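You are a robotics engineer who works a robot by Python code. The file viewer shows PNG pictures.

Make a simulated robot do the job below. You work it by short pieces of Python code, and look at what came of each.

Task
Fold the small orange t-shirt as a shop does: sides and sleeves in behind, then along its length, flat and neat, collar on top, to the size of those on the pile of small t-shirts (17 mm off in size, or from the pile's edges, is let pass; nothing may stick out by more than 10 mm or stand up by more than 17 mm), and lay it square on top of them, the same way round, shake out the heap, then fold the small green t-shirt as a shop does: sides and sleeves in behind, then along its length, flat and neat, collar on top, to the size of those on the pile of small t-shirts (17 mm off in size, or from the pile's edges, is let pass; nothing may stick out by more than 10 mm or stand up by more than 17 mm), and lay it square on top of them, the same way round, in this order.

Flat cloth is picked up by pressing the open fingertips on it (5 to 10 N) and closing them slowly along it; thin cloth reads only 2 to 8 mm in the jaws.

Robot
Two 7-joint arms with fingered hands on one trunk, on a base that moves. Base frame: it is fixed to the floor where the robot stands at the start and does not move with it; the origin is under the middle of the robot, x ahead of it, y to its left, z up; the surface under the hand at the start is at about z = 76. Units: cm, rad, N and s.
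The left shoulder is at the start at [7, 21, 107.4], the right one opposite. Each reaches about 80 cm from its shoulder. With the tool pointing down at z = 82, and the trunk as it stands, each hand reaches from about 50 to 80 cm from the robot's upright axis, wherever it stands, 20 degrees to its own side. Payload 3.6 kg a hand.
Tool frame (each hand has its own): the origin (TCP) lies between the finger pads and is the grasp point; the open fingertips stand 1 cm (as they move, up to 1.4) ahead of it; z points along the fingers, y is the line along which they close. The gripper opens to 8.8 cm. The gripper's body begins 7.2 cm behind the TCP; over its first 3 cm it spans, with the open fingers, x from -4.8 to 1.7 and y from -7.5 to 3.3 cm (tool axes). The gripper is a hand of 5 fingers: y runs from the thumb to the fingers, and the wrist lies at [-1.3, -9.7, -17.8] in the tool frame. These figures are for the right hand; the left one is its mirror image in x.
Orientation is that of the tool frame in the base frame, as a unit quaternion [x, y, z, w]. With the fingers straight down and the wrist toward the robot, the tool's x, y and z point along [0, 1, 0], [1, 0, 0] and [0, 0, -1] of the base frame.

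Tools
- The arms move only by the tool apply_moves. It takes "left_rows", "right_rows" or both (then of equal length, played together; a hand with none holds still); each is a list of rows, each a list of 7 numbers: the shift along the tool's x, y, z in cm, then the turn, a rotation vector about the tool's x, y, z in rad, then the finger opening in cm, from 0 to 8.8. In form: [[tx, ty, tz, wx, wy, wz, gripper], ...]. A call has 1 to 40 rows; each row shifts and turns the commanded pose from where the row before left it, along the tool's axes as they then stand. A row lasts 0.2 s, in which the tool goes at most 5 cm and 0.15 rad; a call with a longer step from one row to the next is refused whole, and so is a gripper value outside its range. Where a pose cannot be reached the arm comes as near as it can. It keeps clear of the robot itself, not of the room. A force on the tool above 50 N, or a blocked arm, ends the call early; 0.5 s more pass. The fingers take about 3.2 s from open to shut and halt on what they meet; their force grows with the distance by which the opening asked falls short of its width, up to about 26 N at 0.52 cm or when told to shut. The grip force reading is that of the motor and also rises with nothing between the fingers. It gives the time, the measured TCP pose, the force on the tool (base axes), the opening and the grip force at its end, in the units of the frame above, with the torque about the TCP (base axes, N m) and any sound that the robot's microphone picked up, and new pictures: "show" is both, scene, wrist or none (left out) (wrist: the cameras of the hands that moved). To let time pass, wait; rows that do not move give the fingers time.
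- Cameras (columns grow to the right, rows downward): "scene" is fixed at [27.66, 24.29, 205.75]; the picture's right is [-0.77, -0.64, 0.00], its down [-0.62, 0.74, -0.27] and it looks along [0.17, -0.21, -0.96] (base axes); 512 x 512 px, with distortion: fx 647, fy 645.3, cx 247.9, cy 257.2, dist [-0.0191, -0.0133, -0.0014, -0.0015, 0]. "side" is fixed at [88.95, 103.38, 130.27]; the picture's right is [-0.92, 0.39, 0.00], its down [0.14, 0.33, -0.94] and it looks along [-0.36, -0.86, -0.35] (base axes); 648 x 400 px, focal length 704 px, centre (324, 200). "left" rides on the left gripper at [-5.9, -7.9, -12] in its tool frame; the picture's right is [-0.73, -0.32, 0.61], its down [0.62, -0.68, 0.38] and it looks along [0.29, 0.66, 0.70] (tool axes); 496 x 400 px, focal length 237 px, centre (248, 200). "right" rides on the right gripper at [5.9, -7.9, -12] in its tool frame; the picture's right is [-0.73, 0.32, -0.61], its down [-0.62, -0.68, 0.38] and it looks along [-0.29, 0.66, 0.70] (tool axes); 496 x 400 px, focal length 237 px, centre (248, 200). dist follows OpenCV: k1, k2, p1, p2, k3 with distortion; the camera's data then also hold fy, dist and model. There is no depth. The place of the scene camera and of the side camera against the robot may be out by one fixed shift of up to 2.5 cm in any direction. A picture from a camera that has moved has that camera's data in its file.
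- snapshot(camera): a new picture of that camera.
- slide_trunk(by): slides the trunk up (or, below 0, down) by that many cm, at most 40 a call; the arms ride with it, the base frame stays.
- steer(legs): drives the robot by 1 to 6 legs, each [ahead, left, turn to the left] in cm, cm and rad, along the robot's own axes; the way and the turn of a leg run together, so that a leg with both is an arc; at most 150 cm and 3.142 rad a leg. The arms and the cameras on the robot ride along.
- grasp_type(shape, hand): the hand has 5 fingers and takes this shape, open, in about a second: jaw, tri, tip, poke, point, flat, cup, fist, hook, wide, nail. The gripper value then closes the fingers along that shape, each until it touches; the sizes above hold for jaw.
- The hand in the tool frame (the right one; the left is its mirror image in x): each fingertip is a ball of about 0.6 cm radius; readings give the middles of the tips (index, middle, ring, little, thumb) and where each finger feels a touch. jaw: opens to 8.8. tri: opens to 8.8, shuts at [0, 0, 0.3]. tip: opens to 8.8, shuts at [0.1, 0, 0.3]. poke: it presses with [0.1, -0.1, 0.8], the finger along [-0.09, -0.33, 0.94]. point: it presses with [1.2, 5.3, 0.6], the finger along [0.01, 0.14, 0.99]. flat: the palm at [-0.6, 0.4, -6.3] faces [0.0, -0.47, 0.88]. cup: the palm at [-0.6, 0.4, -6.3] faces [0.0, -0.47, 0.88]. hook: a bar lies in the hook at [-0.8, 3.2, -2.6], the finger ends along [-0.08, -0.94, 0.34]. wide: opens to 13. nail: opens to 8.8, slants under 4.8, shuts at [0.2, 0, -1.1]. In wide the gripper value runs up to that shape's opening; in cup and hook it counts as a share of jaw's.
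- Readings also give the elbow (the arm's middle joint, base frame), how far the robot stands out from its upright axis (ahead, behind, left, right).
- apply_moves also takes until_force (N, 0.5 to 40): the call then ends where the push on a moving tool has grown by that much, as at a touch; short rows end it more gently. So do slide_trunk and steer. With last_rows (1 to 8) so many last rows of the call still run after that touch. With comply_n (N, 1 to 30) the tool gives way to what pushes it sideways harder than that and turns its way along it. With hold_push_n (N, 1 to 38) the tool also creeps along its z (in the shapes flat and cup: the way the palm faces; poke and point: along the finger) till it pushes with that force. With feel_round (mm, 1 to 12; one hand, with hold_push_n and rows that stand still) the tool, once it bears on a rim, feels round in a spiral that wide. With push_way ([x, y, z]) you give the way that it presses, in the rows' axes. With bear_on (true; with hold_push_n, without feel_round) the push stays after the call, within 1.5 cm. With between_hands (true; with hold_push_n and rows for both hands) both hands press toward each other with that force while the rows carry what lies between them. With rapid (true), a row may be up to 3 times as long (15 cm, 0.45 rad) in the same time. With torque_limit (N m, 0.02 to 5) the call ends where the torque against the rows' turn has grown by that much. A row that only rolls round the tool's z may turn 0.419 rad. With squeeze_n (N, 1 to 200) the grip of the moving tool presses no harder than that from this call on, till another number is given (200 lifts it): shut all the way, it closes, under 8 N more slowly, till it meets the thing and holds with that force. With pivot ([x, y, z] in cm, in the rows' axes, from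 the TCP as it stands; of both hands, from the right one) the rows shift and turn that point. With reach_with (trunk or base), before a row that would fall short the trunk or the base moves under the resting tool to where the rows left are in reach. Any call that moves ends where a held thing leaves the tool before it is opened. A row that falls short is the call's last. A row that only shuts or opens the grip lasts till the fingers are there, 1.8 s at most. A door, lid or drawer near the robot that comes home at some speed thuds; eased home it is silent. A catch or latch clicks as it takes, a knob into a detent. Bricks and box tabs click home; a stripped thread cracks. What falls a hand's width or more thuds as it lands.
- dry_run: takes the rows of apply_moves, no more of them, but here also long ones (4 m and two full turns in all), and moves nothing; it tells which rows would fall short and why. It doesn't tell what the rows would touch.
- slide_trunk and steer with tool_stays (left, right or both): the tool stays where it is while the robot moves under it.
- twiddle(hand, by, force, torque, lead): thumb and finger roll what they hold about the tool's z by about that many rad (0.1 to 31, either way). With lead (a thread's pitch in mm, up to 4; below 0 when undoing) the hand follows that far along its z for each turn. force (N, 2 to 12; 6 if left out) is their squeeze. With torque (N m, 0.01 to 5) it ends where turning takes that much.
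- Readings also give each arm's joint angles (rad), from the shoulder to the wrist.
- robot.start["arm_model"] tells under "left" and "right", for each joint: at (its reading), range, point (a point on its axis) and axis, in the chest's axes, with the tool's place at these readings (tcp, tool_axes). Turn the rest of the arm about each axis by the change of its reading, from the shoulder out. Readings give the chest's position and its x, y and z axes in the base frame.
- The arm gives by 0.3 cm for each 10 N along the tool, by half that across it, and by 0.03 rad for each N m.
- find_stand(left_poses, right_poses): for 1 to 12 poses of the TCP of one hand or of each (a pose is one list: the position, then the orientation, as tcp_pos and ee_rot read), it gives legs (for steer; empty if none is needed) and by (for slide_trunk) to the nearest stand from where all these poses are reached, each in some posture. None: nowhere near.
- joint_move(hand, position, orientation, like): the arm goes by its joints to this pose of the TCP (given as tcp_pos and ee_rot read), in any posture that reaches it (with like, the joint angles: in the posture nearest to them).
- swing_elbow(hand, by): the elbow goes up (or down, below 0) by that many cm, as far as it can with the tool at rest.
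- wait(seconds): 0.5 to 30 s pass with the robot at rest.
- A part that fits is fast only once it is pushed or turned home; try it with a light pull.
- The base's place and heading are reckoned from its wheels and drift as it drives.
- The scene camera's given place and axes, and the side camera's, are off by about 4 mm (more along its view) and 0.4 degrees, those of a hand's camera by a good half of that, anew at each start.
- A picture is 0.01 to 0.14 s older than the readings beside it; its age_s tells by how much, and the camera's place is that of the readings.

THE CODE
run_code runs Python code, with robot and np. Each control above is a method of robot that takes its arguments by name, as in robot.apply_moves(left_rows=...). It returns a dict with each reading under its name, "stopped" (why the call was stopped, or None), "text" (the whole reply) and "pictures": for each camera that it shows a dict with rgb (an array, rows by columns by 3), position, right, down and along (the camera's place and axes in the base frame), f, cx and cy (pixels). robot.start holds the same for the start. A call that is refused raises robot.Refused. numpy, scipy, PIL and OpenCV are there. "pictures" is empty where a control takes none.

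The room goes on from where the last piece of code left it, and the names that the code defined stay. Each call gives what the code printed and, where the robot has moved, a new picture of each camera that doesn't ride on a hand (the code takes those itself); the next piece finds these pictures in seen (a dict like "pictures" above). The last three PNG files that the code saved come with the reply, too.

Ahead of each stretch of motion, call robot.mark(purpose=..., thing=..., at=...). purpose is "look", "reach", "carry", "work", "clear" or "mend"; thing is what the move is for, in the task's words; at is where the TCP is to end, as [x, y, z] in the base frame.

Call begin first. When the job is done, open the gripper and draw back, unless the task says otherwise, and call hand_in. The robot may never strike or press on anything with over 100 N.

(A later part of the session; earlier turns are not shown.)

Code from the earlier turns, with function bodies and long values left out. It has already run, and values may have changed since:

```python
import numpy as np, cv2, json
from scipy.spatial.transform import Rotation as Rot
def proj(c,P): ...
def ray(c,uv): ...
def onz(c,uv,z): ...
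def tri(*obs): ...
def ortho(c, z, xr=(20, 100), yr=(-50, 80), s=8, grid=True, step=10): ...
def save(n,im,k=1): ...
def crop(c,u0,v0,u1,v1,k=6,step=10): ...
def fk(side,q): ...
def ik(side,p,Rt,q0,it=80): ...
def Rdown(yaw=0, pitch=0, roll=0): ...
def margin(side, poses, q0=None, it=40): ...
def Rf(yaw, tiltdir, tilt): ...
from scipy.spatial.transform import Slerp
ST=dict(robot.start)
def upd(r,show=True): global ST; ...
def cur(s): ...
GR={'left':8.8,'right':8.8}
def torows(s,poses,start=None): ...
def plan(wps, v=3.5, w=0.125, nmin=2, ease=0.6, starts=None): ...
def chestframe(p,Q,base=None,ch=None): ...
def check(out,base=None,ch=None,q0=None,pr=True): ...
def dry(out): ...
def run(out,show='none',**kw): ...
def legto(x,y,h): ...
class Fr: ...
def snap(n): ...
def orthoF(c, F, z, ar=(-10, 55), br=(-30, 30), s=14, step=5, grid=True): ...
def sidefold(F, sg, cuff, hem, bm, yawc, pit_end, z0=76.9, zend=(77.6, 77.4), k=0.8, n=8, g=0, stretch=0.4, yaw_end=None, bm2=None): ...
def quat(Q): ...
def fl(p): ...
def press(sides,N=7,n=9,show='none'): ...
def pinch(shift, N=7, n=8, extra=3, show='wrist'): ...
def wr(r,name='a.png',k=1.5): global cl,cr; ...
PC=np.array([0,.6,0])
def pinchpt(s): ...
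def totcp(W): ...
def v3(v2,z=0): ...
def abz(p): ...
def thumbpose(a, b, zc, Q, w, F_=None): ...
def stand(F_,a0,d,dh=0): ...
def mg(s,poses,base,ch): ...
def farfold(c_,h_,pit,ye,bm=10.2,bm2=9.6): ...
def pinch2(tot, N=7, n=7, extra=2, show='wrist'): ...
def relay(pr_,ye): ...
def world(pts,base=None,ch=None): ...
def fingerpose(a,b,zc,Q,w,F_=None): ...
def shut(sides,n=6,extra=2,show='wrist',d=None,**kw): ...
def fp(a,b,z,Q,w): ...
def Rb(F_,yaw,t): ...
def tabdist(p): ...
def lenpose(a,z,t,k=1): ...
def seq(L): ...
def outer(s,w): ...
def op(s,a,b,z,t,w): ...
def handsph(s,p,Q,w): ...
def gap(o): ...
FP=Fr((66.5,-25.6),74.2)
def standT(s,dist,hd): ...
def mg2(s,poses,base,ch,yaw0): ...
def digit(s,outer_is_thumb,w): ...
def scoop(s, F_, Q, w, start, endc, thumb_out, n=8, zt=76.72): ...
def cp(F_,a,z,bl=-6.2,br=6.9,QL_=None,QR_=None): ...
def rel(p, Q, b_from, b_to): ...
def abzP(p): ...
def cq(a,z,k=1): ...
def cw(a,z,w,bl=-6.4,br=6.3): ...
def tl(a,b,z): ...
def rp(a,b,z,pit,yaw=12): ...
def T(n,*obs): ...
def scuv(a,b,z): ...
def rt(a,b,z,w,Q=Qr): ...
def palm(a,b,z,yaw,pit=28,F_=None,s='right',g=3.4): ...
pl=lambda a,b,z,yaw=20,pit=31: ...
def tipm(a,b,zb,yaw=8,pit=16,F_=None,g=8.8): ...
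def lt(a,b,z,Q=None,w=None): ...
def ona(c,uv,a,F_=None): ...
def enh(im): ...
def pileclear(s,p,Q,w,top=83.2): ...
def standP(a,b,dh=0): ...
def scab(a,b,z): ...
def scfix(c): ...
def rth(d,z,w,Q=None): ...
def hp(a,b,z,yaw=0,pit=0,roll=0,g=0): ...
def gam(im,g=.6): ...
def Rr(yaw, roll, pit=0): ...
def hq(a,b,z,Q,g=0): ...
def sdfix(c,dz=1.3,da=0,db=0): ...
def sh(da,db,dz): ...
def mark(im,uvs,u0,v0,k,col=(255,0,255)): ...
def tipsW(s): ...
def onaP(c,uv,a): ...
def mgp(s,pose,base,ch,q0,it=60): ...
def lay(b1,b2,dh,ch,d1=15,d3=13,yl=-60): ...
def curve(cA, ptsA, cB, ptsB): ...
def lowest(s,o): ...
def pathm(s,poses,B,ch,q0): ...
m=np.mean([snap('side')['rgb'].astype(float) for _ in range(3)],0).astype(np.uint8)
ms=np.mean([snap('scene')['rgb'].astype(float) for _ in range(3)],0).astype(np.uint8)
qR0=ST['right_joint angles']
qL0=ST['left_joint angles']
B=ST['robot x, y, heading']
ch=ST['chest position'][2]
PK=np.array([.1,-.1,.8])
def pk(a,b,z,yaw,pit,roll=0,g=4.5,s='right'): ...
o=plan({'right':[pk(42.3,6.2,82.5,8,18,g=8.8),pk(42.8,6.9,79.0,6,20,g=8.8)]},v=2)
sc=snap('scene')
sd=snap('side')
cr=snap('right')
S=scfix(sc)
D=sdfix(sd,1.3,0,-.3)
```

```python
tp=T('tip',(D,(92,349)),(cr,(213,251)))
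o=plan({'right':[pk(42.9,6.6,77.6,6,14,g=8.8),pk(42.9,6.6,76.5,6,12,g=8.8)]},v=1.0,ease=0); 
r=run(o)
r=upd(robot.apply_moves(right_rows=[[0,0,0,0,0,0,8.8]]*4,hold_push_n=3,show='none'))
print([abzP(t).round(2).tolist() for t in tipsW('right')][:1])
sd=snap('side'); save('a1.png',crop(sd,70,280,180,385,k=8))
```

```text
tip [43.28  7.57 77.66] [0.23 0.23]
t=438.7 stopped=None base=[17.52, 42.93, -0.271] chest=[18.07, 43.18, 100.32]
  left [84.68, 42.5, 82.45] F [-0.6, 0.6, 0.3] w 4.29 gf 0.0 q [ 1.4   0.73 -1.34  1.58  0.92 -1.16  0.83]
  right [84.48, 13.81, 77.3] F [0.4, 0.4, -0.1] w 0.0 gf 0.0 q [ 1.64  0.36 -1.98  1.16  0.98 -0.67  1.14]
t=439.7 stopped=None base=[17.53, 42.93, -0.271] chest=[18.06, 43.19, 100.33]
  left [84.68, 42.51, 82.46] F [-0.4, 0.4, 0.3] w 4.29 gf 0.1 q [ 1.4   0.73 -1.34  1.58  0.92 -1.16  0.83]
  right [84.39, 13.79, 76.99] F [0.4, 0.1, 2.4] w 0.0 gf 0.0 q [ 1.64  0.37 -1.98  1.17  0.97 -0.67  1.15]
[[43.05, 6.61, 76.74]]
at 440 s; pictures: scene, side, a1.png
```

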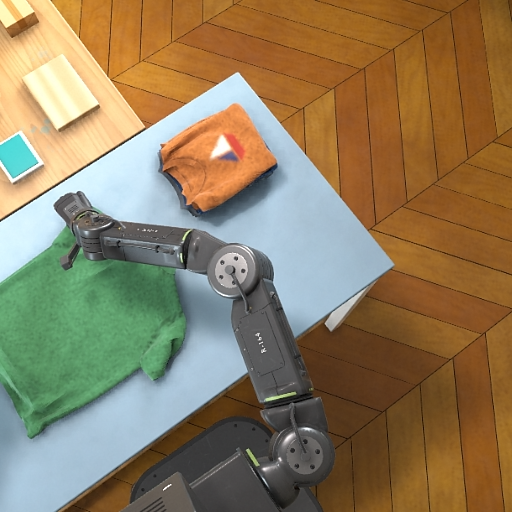

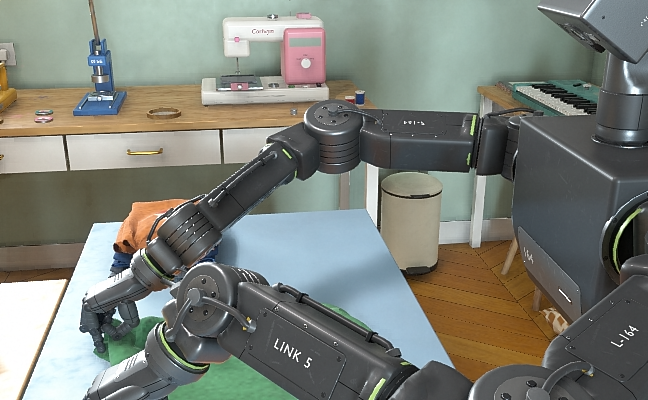

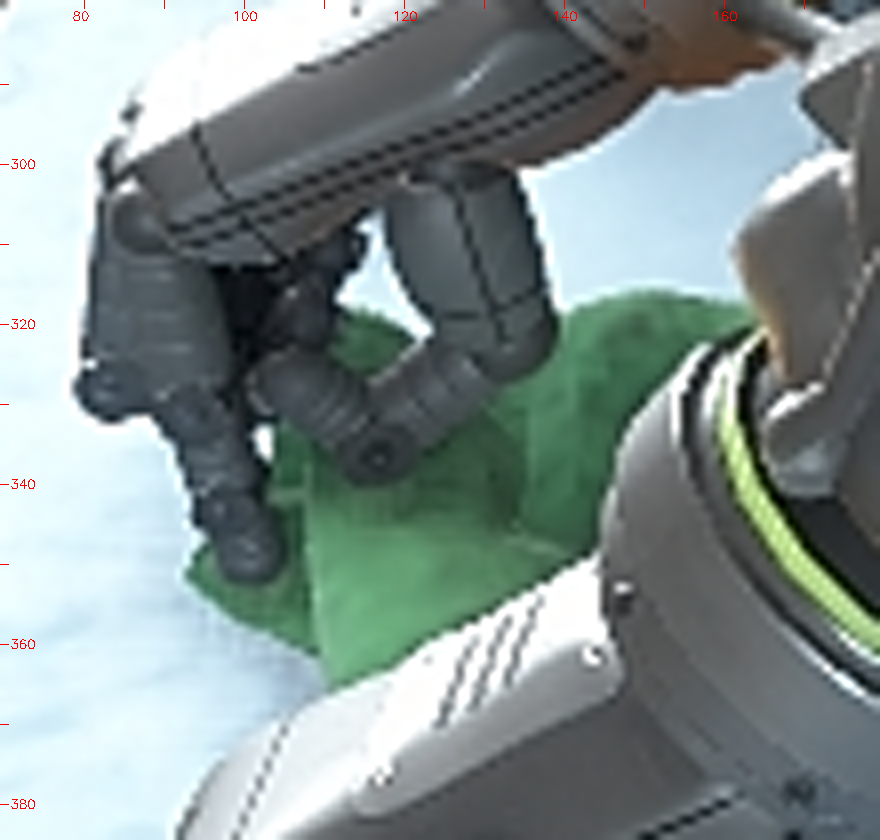

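```python
p,Q=cur('right'); e=p+sh(-1.3,5.0,0)
o=plan({'right':[(e,Q,8.8)]},v=.9); dry(o)
robot.mark(purpose='work',thing='small green t-shirt',at=fl(e))
r=run(o,hold_push_n=2.5)
sc=snap('scene'); sd=snap('side'); cr=snap('right'); S=scfix(sc); D=sdfix(sd,1.3,0,-.3)
save('a1.png',crop(sd,40,270,180,385,k=7)); save('a2.png',orthoF(S,FP,76.3,(15,80),(-42,18),s=14)); save('a3.png',gam(cr['rgb'],.8),2)
```

```text
every row is in reach
right fingertips at the last pose, as now bent (base frame): [[89.0, 11.4, 76.6], [87.6, 10.7, 80.6], [87.0, 9.4, 81.2], [86.5, 8.4, 81.8], [87.9, 11.9, 80.2]]
t=442.1 stopped=None base=[17.52, 42.93, -0.271] chest=[17.99, 43.23, 100.33]
  left [84.65, 42.53, 82.47] F [-0.3, 0.5, 0.0] w 4.29 gf 0.0 q [ 1.4   0.73 -1.34  1.58  0.92 -1.16  0.83]
  right [88.9, 11.2, 76.96] F [-1.5, 0.9, 4.7] w 0.0 gf 0.0 q [ 1.54  0.21 -1.89  0.72  1.26 -0.58  0.72]
at 442 s; pictures: scene, side, a1.png, a2.png, a3.png
```

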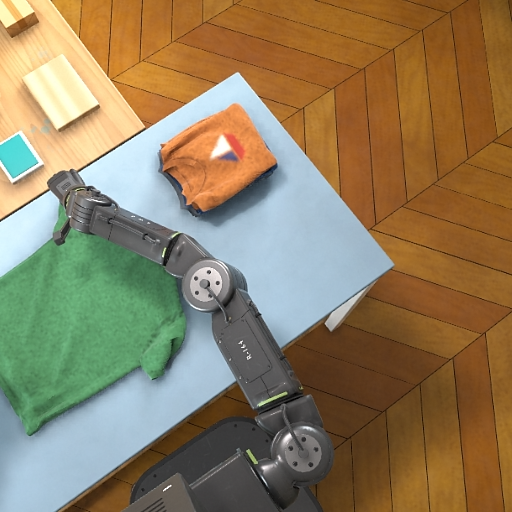

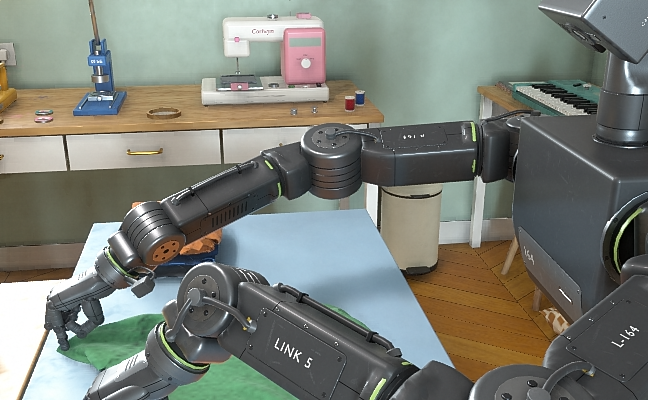

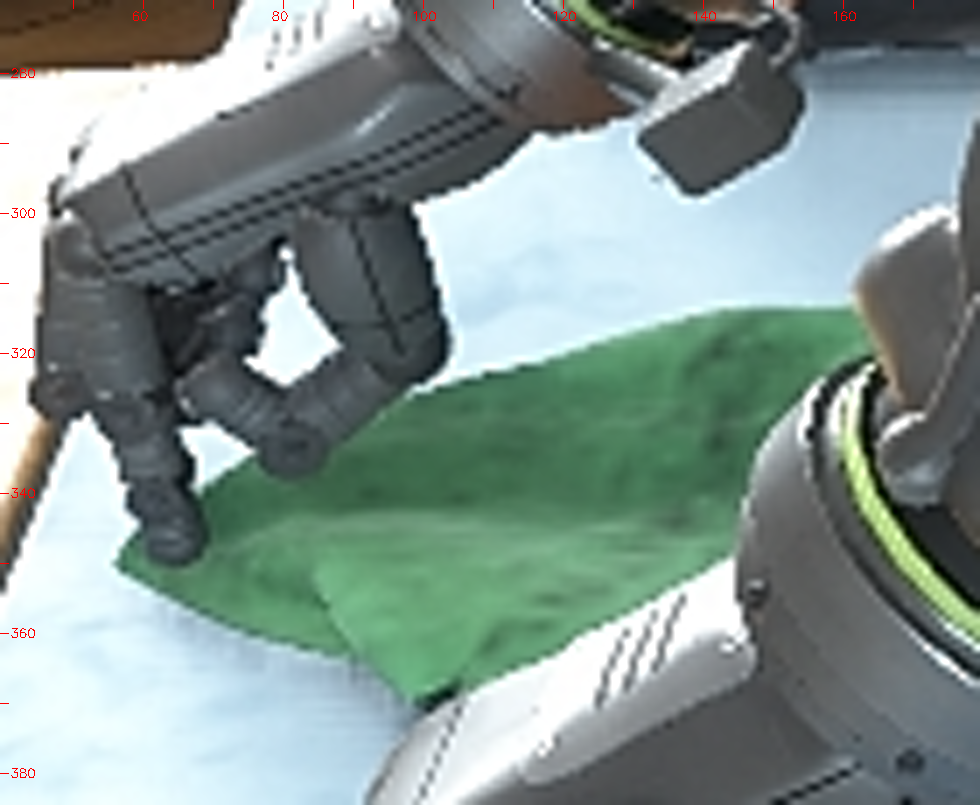

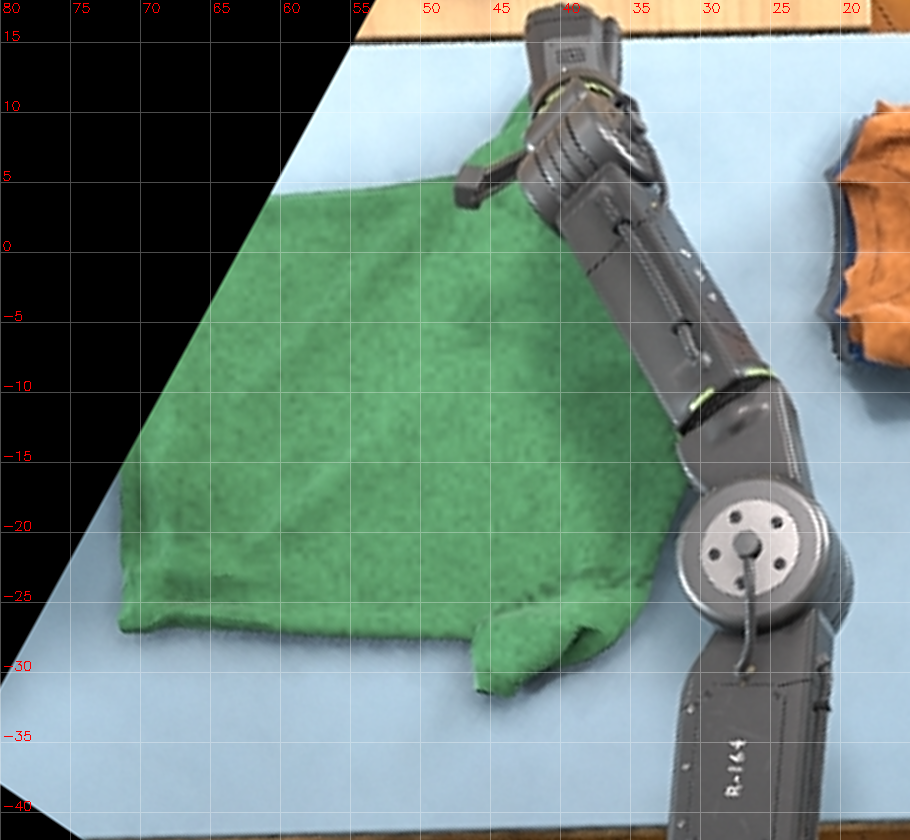

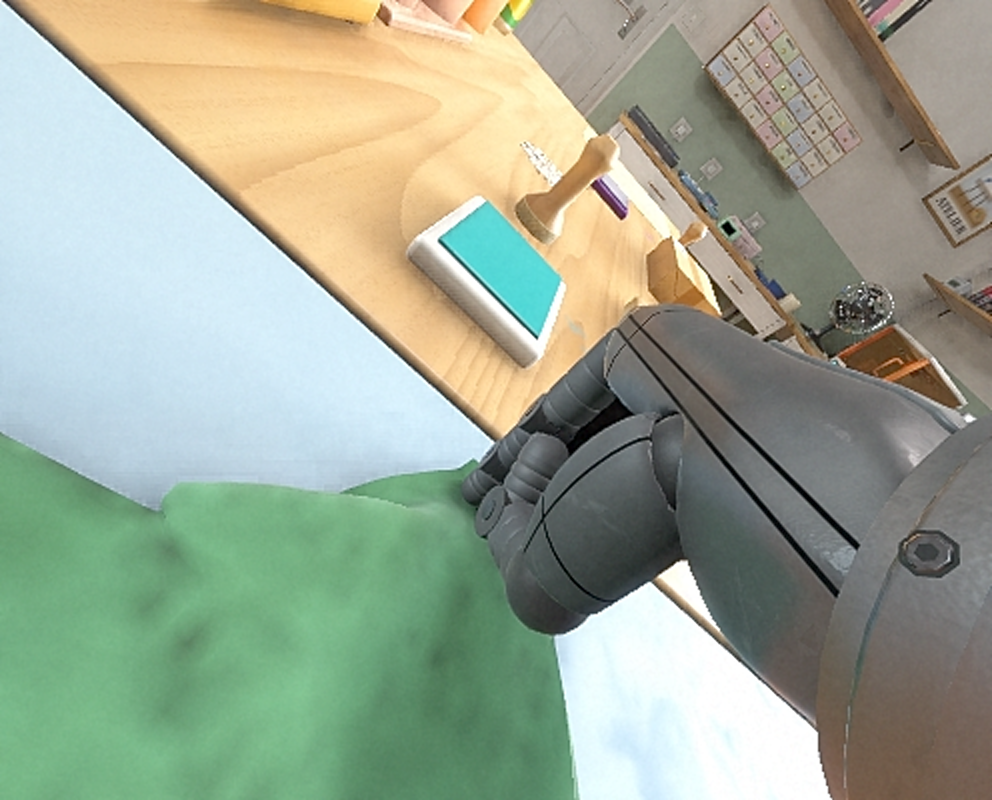

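```python
p,Q=cur('right')
o=plan({'right':[(p+[0,0,2],Q,8.8),(FP.P(40.8,8.5,83),FP.R(18,6,0),8.8)]},v=2.2)
robot.mark(purpose='reach',thing='small green t-shirt',at=fl(FP.P(40.5,9.5,77.2)))
r=run(o)
r=upd(robot.grasp_type(shape='jaw',hand='right')); GR['right']=8.8
sc=snap('scene'); sd=snap('side'); cr=snap('right'); cl=snap('left'); S=scfix(sc); D=sdfix(sd,1.3,0,-.3)
save('a1.png',np.hstack([orthoF(cl,FP,76.5,(52,77),(-10,16),s=20),orthoF(cr,FP,76.6,(28,55),(-10,16),s=20)])); save('a2.png',orthoF(S,FP,76.5,(15,80),(-42,18),s=14)); save('a3.png',crop(sd,40,250,200,385,k=6))
```

```text
t=444.2 stopped=None base=[17.52, 42.93, -0.271] chest=[18.07, 43.17, 100.32]
  left [84.68, 42.49, 82.45] F [0.1, 0.5, -0.3] w 4.29 gf 0.0 q [ 1.4   0.73 -1.34  1.58  0.92 -1.16  0.83]
  right [85.76, 11.28, 82.79] F [0.7, -0.2, 0.3] w 0.0 gf 0.0 q [ 1.63  0.35 -1.74  0.89  1.5  -0.76  0.3 ]
t=445.1 stopped=None base=[17.52, 42.93, -0.271] chest=[18.08, 43.18, 100.32]
  left [84.69, 42.49, 82.44] F [-0.3, 0.6, -0.6] w 4.29 gf 0.1 q [ 1.4   0.73 -1.34  1.58  0.92 -1.16  0.83]
  right [85.75, 11.29, 82.78] F [0.7, -0.1, 0.1] w 7.57 gf 0.0 q [ 1.63  0.35 -1.74  0.89  1.5  -0.76  0.3 ]
at 448 s; pictures: scene, side, a1.png, a2.png, a3.png
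```

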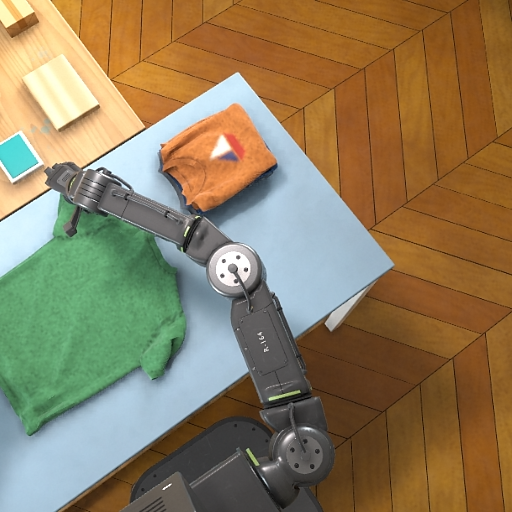

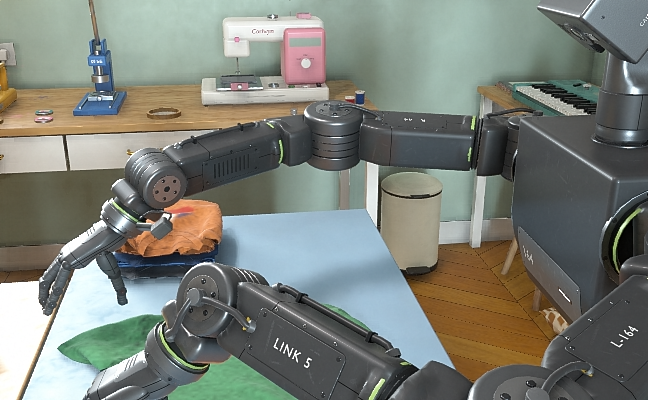

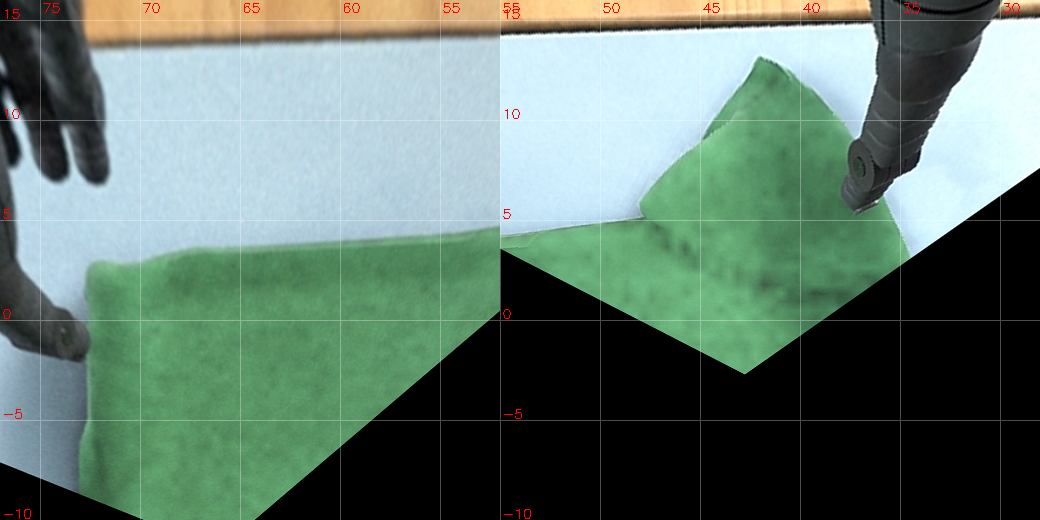

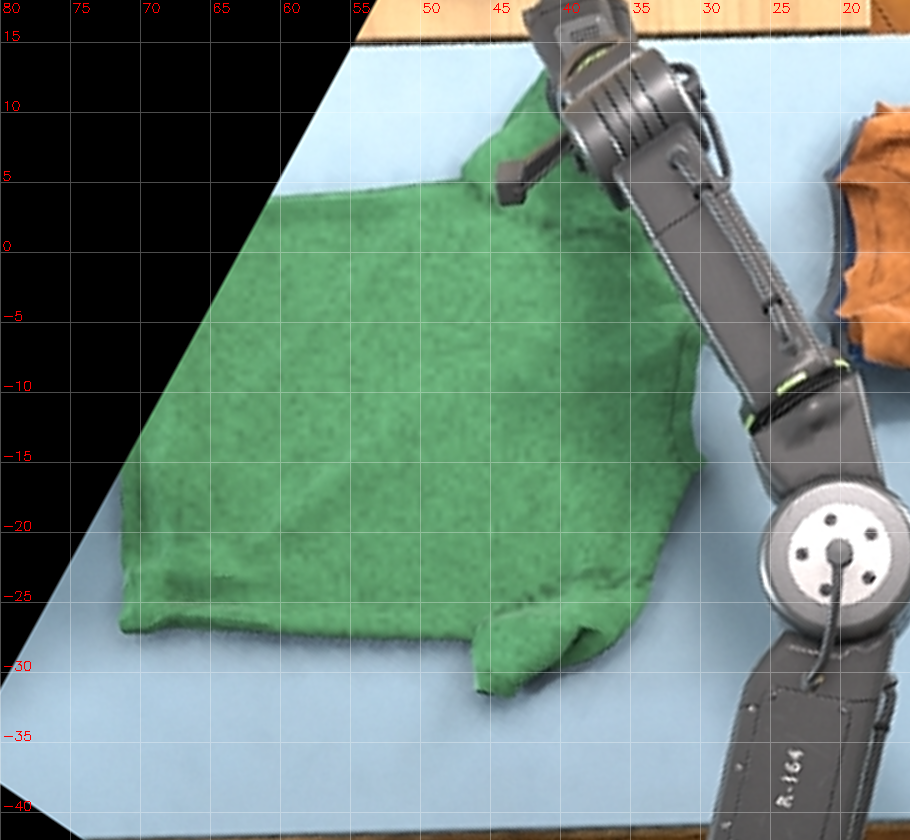

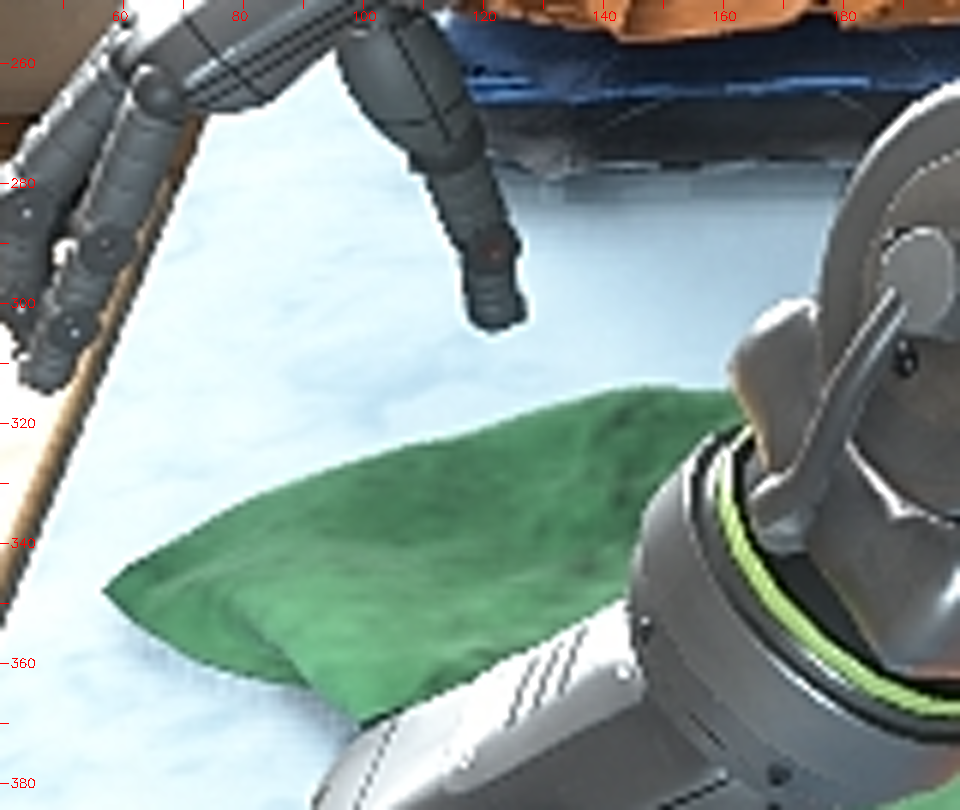

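```python
SOFF=[.25,-.8]; S=scfix(sc)
FG=Fr(FP.P(30.6,-10.5,0)[:2],77.1)
def abG(p): return np.r_[FG.ab(p),p[2]]
for n,q in (('far pit',(47.9,5.1)),('near pit',(47.3,-27.8)),('far hem',(72.7,3.2)),('near hem',(72.5,-27.4)),('cuff',(42,13.1))): print(n,FG.ab(FP.P(*q,0)).round(1))
QRc=FP.R(8,2,-5); QLc=FG.R(0,0,0)
W={'right':[(FP.P(41.2,9.6,80.5),FP.R(12,4,-3),4.6),(FP.P(41.5,10.0,78.4),QRc,4.0)],
   'left':[(FP.P(70.7,.5,80.5),FP.R(0,2,0),4.2),(FP.P(70.7,.9,78.4),QLc,4.0)]}
o=plan(W,v=2); check(o); d=dry(o)
robot.mark(purpose='reach',thing='small green t-shirt',at=fl(W['right'][-1][0]))
if 'every row' in d['text']:
    r=run(o)
    cl=snap('left'); cr=snap('right'); sd=snap('side')
    for s in ('left','right'): print(s,[abzP(t).round(1).tolist() for t in tipsW(s)])
    save('a3.png',np.hstack([gam(cr['rgb'],.8),gam(cl['rgb'],.8)]),2); save('a1.png',crop(sd,30,270,180,385,k=6))
```

```text
far pit [16.5 16.5]
near pit [ 17.6 -16.4]
far hem [41.4 15.8]
near hem [ 42.7 -14.8]
cuff [10.2 24.1]
right 11 min margin 0.52 at 10 end q [ 1.49  0.14 -1.56  0.57  1.2  -0.89  0.4 ]
left 11 min margin 0.33 at 0 end q [ 1.58  0.61 -1.72  1.37  1.08 -1.01  0.99]
every row is in reach
left fingertips at the last pose, as now bent (base frame): [[89.3, 41.0, 78.1], [89.6, 42.4, 78.1], [89.9, 43.8, 78.4], [90.3, 44.9, 79.4], [83.8, 42.8, 78.1]]
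right fingertips at the last pose, as now bent (base frame): [[92.4, 11.5, 78.3], [92.2, 10.1, 78.2], [92.0, 8.7, 78.8], [91.6, 7.6, 80.5], [82.5, 12.3, 78.1]]
t=453.6 stopped=None base=[17.52, 42.93, -0.271] chest=[18.1, 43.18, 100.32]
  left [86.57, 42.15, 78.43] F [-0.6, 0.0, 0.2] w 3.95 gf 0.0 q [ 1.36  0.62 -1.36  1.4   0.89 -1.19  0.9 ]
  right [87.39, 11.61, 78.37] F [0.6, 0.2, -0.4] w 4.0 gf 0.0 q [ 1.56  0.13 -1.8   0.58  1.41 -0.83  0.42]
left [[70.3, 3.4, 78.1], [71.7, 3.5, 78.1], [73.2, 3.4, 78.4], [74.3, 3.5, 79.5], [70.5, -1.8, 78.2]]
right [[42.3, 12.5, 78.0], [40.9, 12.7, 78.2], [39.6, 13.0, 78.7], [38.5, 13.2, 79.7], [41.1, 7.3, 78.1]]
at 454 s; pictures: scene, side, a3.png, a1.png
```

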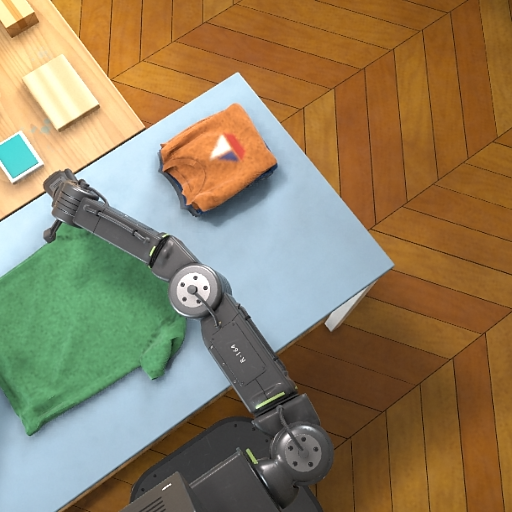

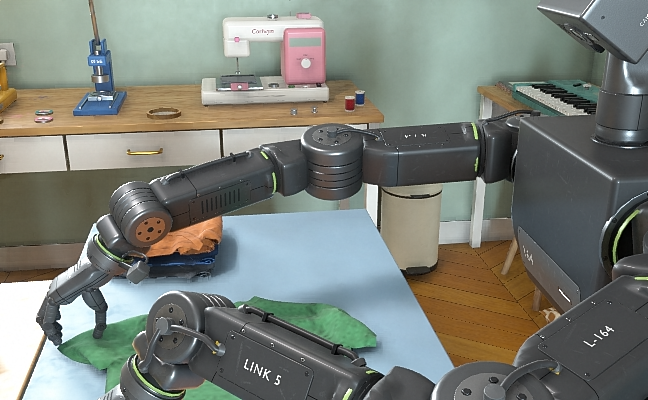

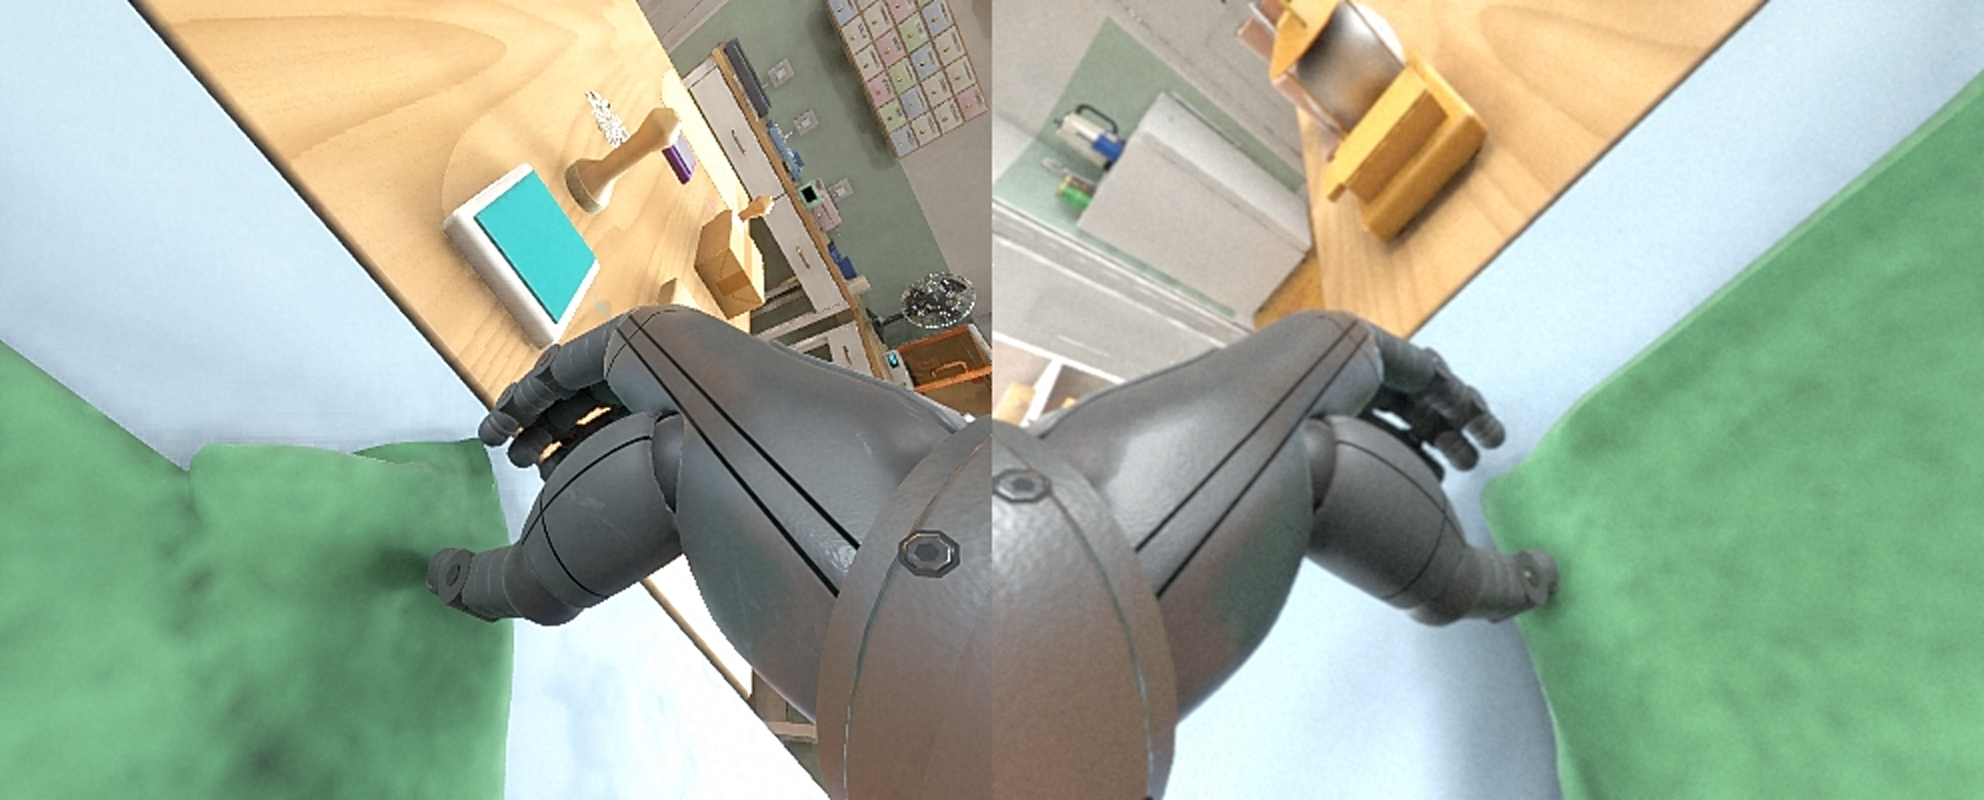

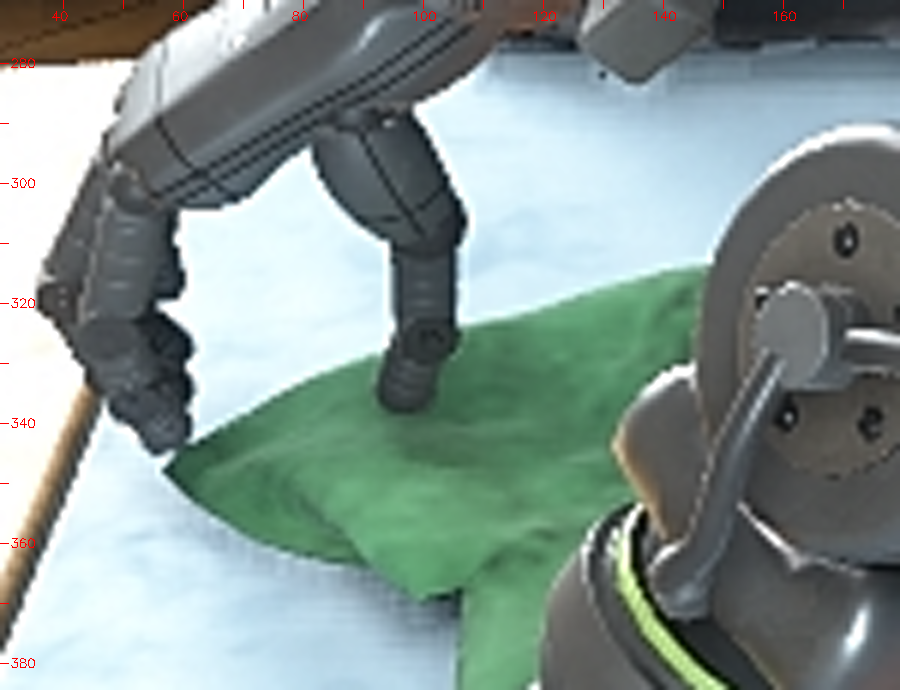

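```python
W={'right':[(FP.P(41.5,10.5,78.2),QRc,4.4),(FP.P(41.5,10.5,77.2),QRc,4.4)],'left':[(FP.P(70.5,1.1,78.0),QLc,4.0),(FP.P(70.5,1.1,77.2),QLc,4.0)]}
o=plan(W,v=1.0,ease=0); d=dry(o); r=run(o)
r=press(['left','right'],7,5)
r=pinch2({'left':-2.0,'right':-2.2},7,7,2,'none')
cl=snap('left'); cr=snap('right'); sd=snap('side')
print(abG(pinchpt('left')),abG(pinchpt('right')))
save('a3.png',np.hstack([gam(cr['rgb'],.8),gam(cl['rgb'],.8)]),2); save('a1.png',crop(sd,30,270,180,385,k=6))
```

```text
every row is in reach
left fingertips at the last pose, as now bent (base frame): [[89.3, 40.9, 76.9], [89.6, 42.3, 76.9], [90.0, 43.6, 77.2], [90.4, 44.7, 78.2], [84.2, 42.6, 77.0]]
right fingertips at the last pose, as now bent (base frame): [[90.6, 11.6, 76.9], [90.4, 10.3, 77.1], [90.3, 8.9, 77.5], [90.2, 7.8, 78.6], [85.3, 11.9, 76.9]]
t=454.5 stopped=None base=[17.53, 42.93, -0.271] chest=[18.1, 43.2, 100.33]
  left [86.8, 42.01, 77.23] F [0.4, 0.5, 0.6] w 3.95 gf 0.0 q [ 1.34  0.6  -1.36  1.37  0.88 -1.17  0.89]
  right [87.95, 11.56, 77.3] F [0.0, -0.4, 0.6] w 4.37 gf 0.1 q [ 1.52  0.08 -1.77  0.47  1.43 -0.8   0.35]
t=455.8 stopped=None base=[17.53, 42.93, -0.271] chest=[17.91, 43.26, 100.33]
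  left [86.79, 41.96, 77.1] F [0.6, -0.2, 7.6] w 3.9 gf 0.1 q [ 1.34  0.59 -1.36  1.36  0.88 -1.17  0.89]
  right [87.87, 11.49, 77.23] F [1.0, 0.8, 7.3] w 4.39 gf 0.0 q [ 1.52  0.06 -1.76  0.42  1.44 -0.8   0.31]
t=458.7 stopped=None base=[17.52, 42.94, -0.271] chest=[17.86, 43.34, 100.33]
  left [84.81, 42.57, 76.96] F [1.0, 1.7, 9.6] w 0.62 gf 25.5 q [ 1.32  0.65 -1.36  1.48  0.84 -1.2   0.95]
  right [85.66, 11.95, 77.04] F [0.0, 1.7, 6.8] w 0.65 gf 25.9 q [ 1.57  0.23 -1.83  0.8   1.31 -0.8   0.59]
[39.45 12.17 76.97] [ 9.84 19.83 77.06]
at 459 s; pictures: scene, side, a3.png, a1.png
```

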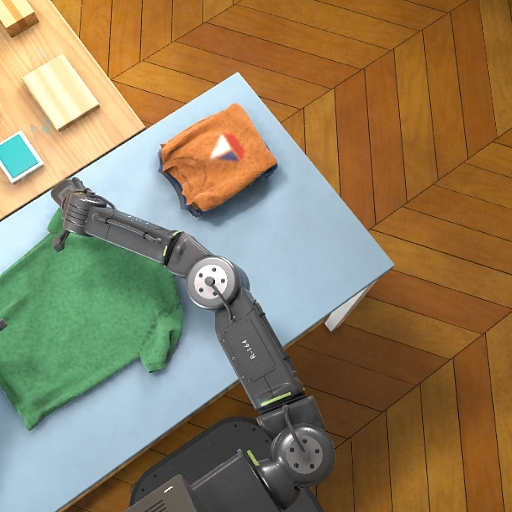

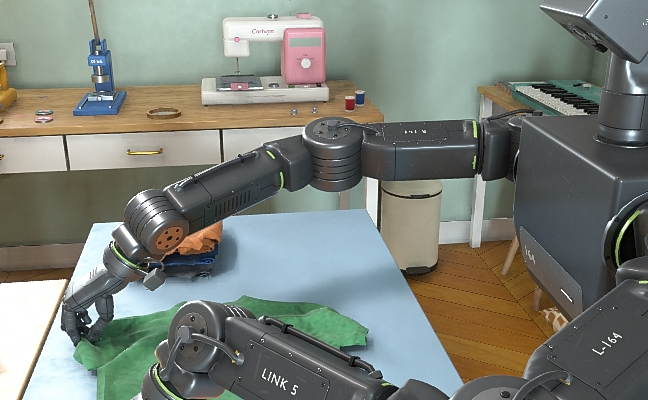

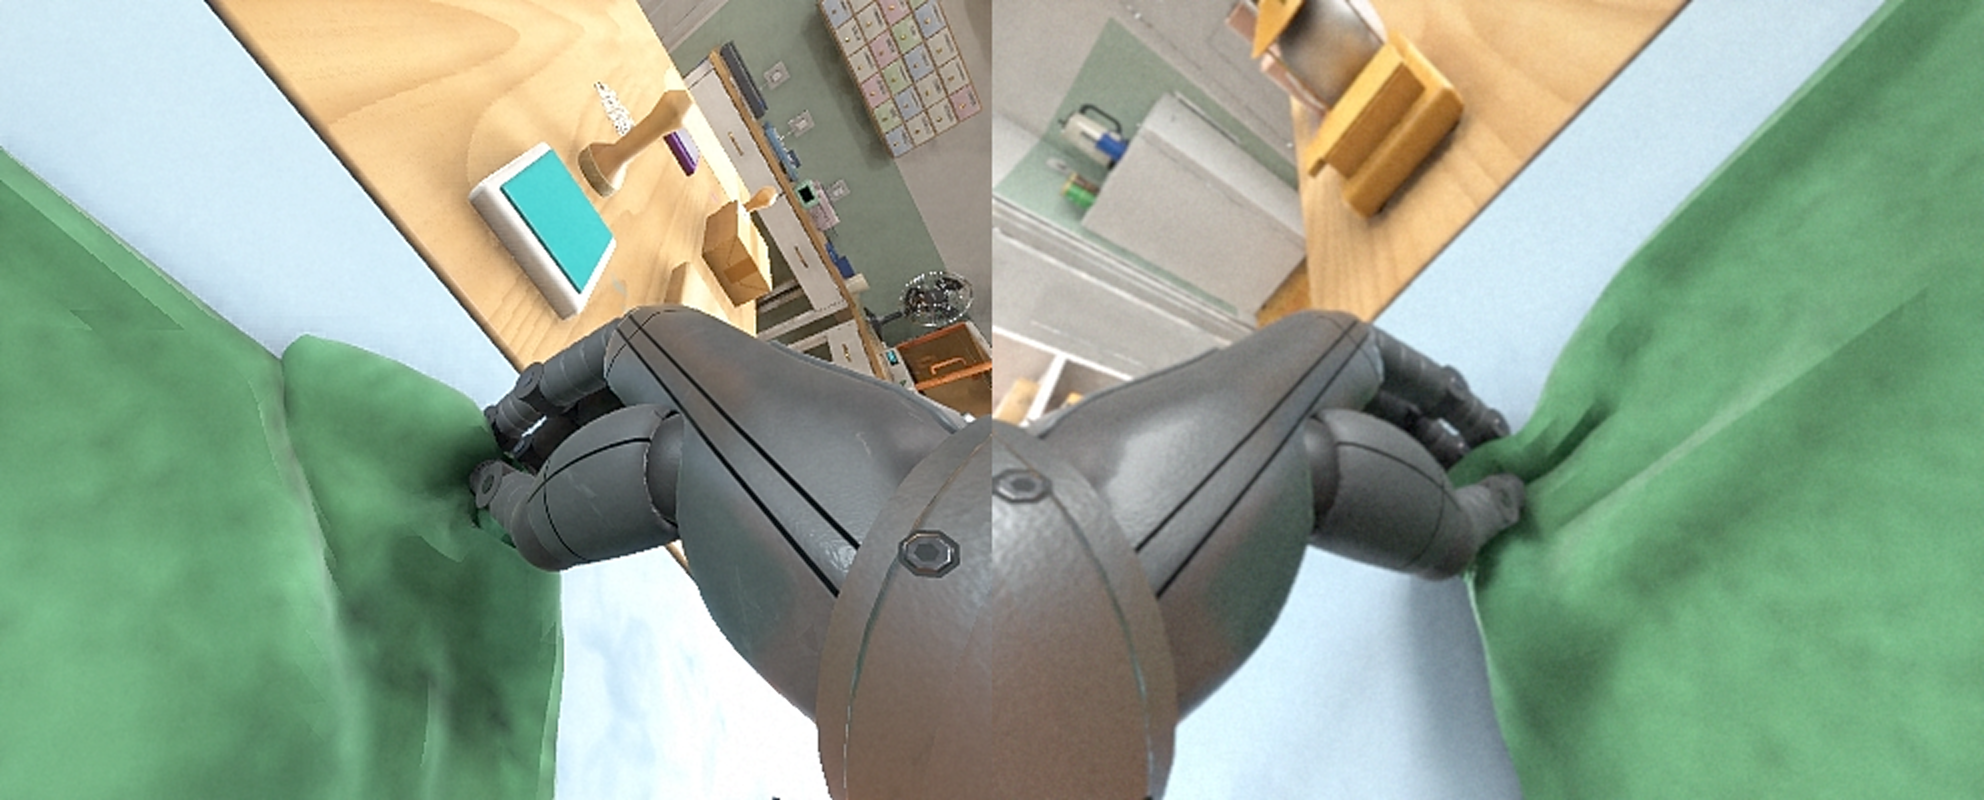

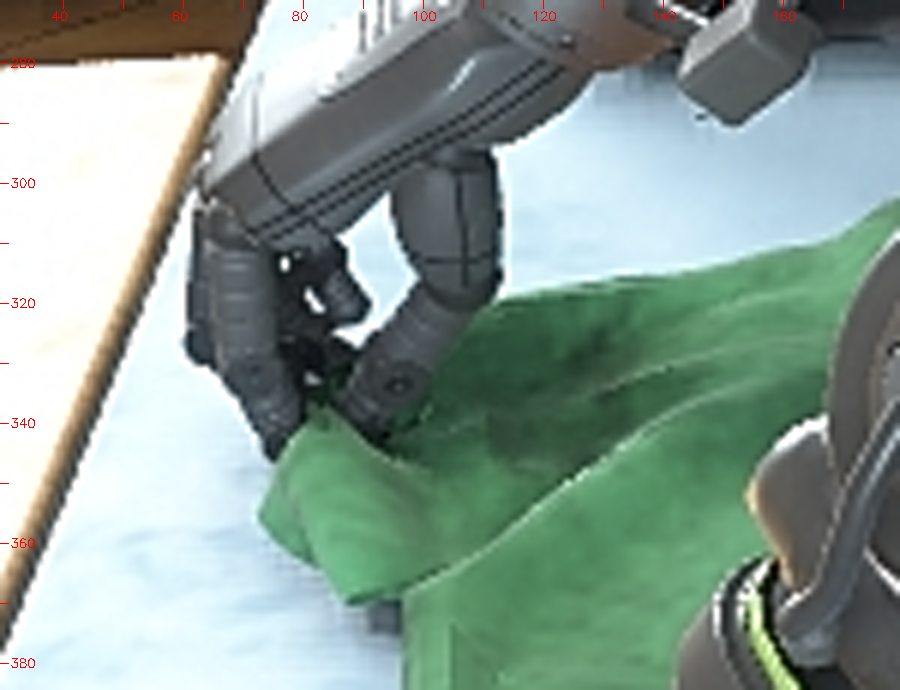

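```python
sc0=sc; sc=snap('scene'); S=scfix(sc)
save('a1.png',np.vstack([orthoF(scfix(sc0),FG,76.5,(-5,47),(-23,3),s=18),orthoF(S,FG,76.5,(-5,47),(-23,3),s=18)]))
def gmask(im):
    im=im.astype(int); return (im[...,1]>im[...,0]+18)&(im[...,1]>im[...,2]+8)
def edges(c,F_,z,aa,br=(-30,30),s=10):
    out=[]
    for a_ in aa:
        im=orthoF(c,F_,z,(a_-.3,a_+.3),br,s=s,grid=False); m=gmask(im).mean(1)>.5; i=np.where(m)[0]
        out.append((a_,round(br[1]-(i.max()+1)/s,1),round(br[1]-i.min()/s,1)) if len(i) else (a_,None,None))
    return out
print(edges(scfix(sc0),FG,76.5,(20,24,28,32,36,40))); print(edges(S,FG,76.5,(20,24,28,32,36,40)))
```

```text
[(20, np.float64(-16.5), np.float64(16.1)), (24, np.float64(-16.3), np.float64(15.9)), (28, np.float64(-15.9), np.float64(15.8)), (32, np.float64(-15.4), np.float64(13.0)), (36, np.float64(-15.0), np.float64(6.5)), (40, np.float64(-14.9), np.float64(0.0))]
[(20, np.float64(-15.0), np.float64(17.3)), (24, np.float64(-14.8), np.float64(16.9)), (28, np.float64(-14.5), np.float64(16.4)), (32, np.float64(-14.1), np.float64(13.0)), (36, np.float64(-13.7), np.float64(6.3)), (40, np.float64(-13.9), np.float64(0.0))]
at 459 s; pictures: a1.png
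```

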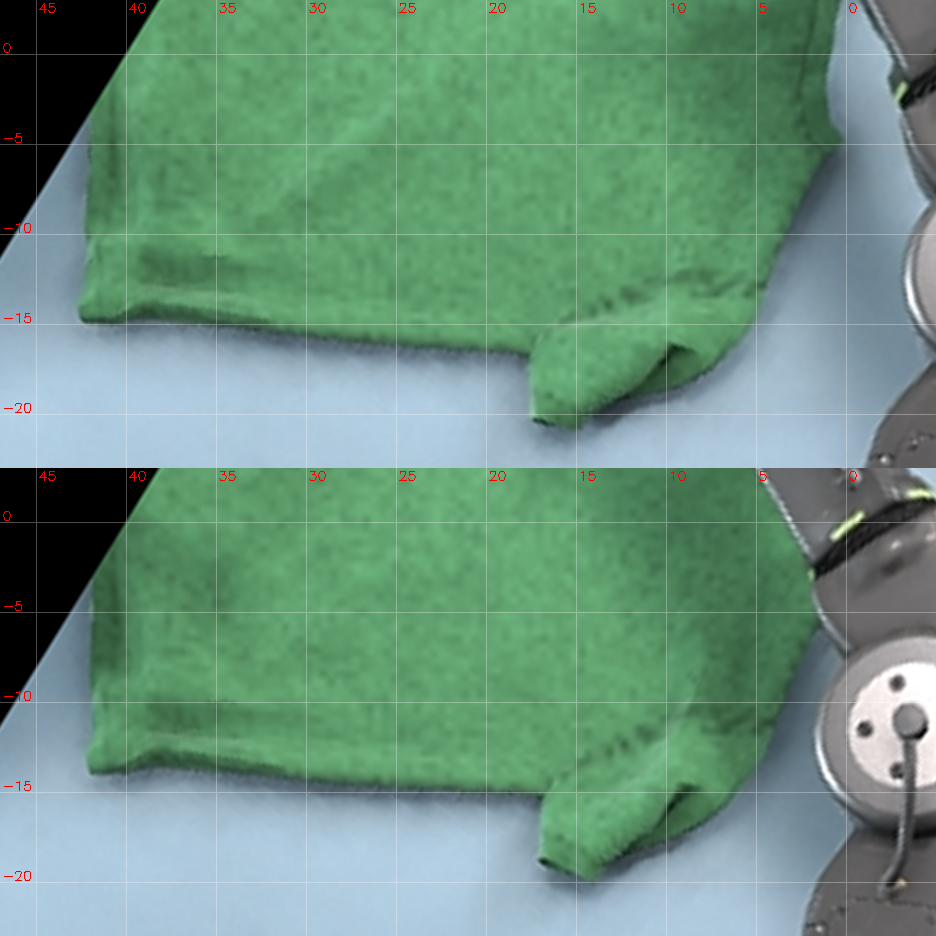

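```python
FG=Fr(FG.P(-.5,1.6,0)[:2],77.1+.55)
cu=abG(pinchpt('right')); he=abG(pinchpt('left')); print(cu,he)
def arcfold(start,end,h,Q0,Q1,n=8,g=0,F_=None,lead=1.0):
    F_=F_ or FG; L=[]; sl=Slerp([0,1],Rot.from_matrix([Q0,Q1]))
    for i in range(1,n+1):
        u=i/n; th=np.pi*u; c=(1-np.cos(th))/2
        a=start[0]+(end[0]-start[0])*u; b=start[1]+(end[1]-start[1])*c; z=start[2]+(end[2]-start[2])*u+h*np.sin(th)
        Q=sl(u**lead).as_matrix(); L.append((F_.P(a,b,z)-Q@PC,Q,g))
    return L
for pe in (30,40):
    W={'right':arcfold(cu,(cu[0]-.3,1.0,79.0),9.0,cur('right')[1],FG.R(-3,pe,0)),
       'left':arcfold(he,(he[0]+.3,6.8,78.6),3.0,cur('left')[1],FG.R(0,pe,0))}
    o=plan(W,v=2.0); check(o); d=dry(o); print(len(o['left']),lowest('left',o),lowest('right',o))
```

```text
[10.17 18.33 77.06] [39.84 10.95 76.97]
right 16 min margin 0.15 at 15 end q [ 1.55  0.77 -1.94  2.1   0.12 -1.26  1.79]
left 16 min margin 0.28 at 15 end q [ 1.39  0.86 -1.73  1.96  0.12 -1.14  1.64]
every row is in reach
left fingertips at the last pose, as now bent (base frame): [[82.0, 42.7, 78.1], [82.2, 44.2, 78.0], [82.0, 45.7, 78.1], [81.7, 47.1, 79.0], [80.8, 43.4, 77.9]]
right fingertips at the last pose, as now bent (base frame): [[70.3, 15.8, 78.4], [69.5, 14.2, 78.4], [68.6, 13.0, 78.4], [67.9, 11.9, 79.4], [69.2, 15.5, 78.7]]
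16 76.23351426568406 76.9347581673392
right 16 min margin 0.11 at 13 end q [ 0.87  0.79 -1.27  2.11 -0.26 -1.25  1.44]
left 16 min margin 0.25 at 14 end q [ 1.11  0.86 -1.5   1.97 -0.2  -1.16  1.62]
every row is in reach
left fingertips at the last pose, as now bent (base frame): [[81.9, 42.7, 78.2], [82.2, 44.2, 78.1], [81.9, 45.7, 78.0], [81.5, 47.1, 78.9], [80.8, 43.4, 77.8]]
right fingertips at the last pose, as now bent (base frame): [[70.2, 15.8, 78.6], [69.5, 14.3, 78.4], [68.6, 13.0, 78.4], [67.7, 11.9, 79.3], [69.1, 15.5, 78.6]]
16 76.23414911578529 76.93628055301897
at 459 s; pictures: scene, side
```

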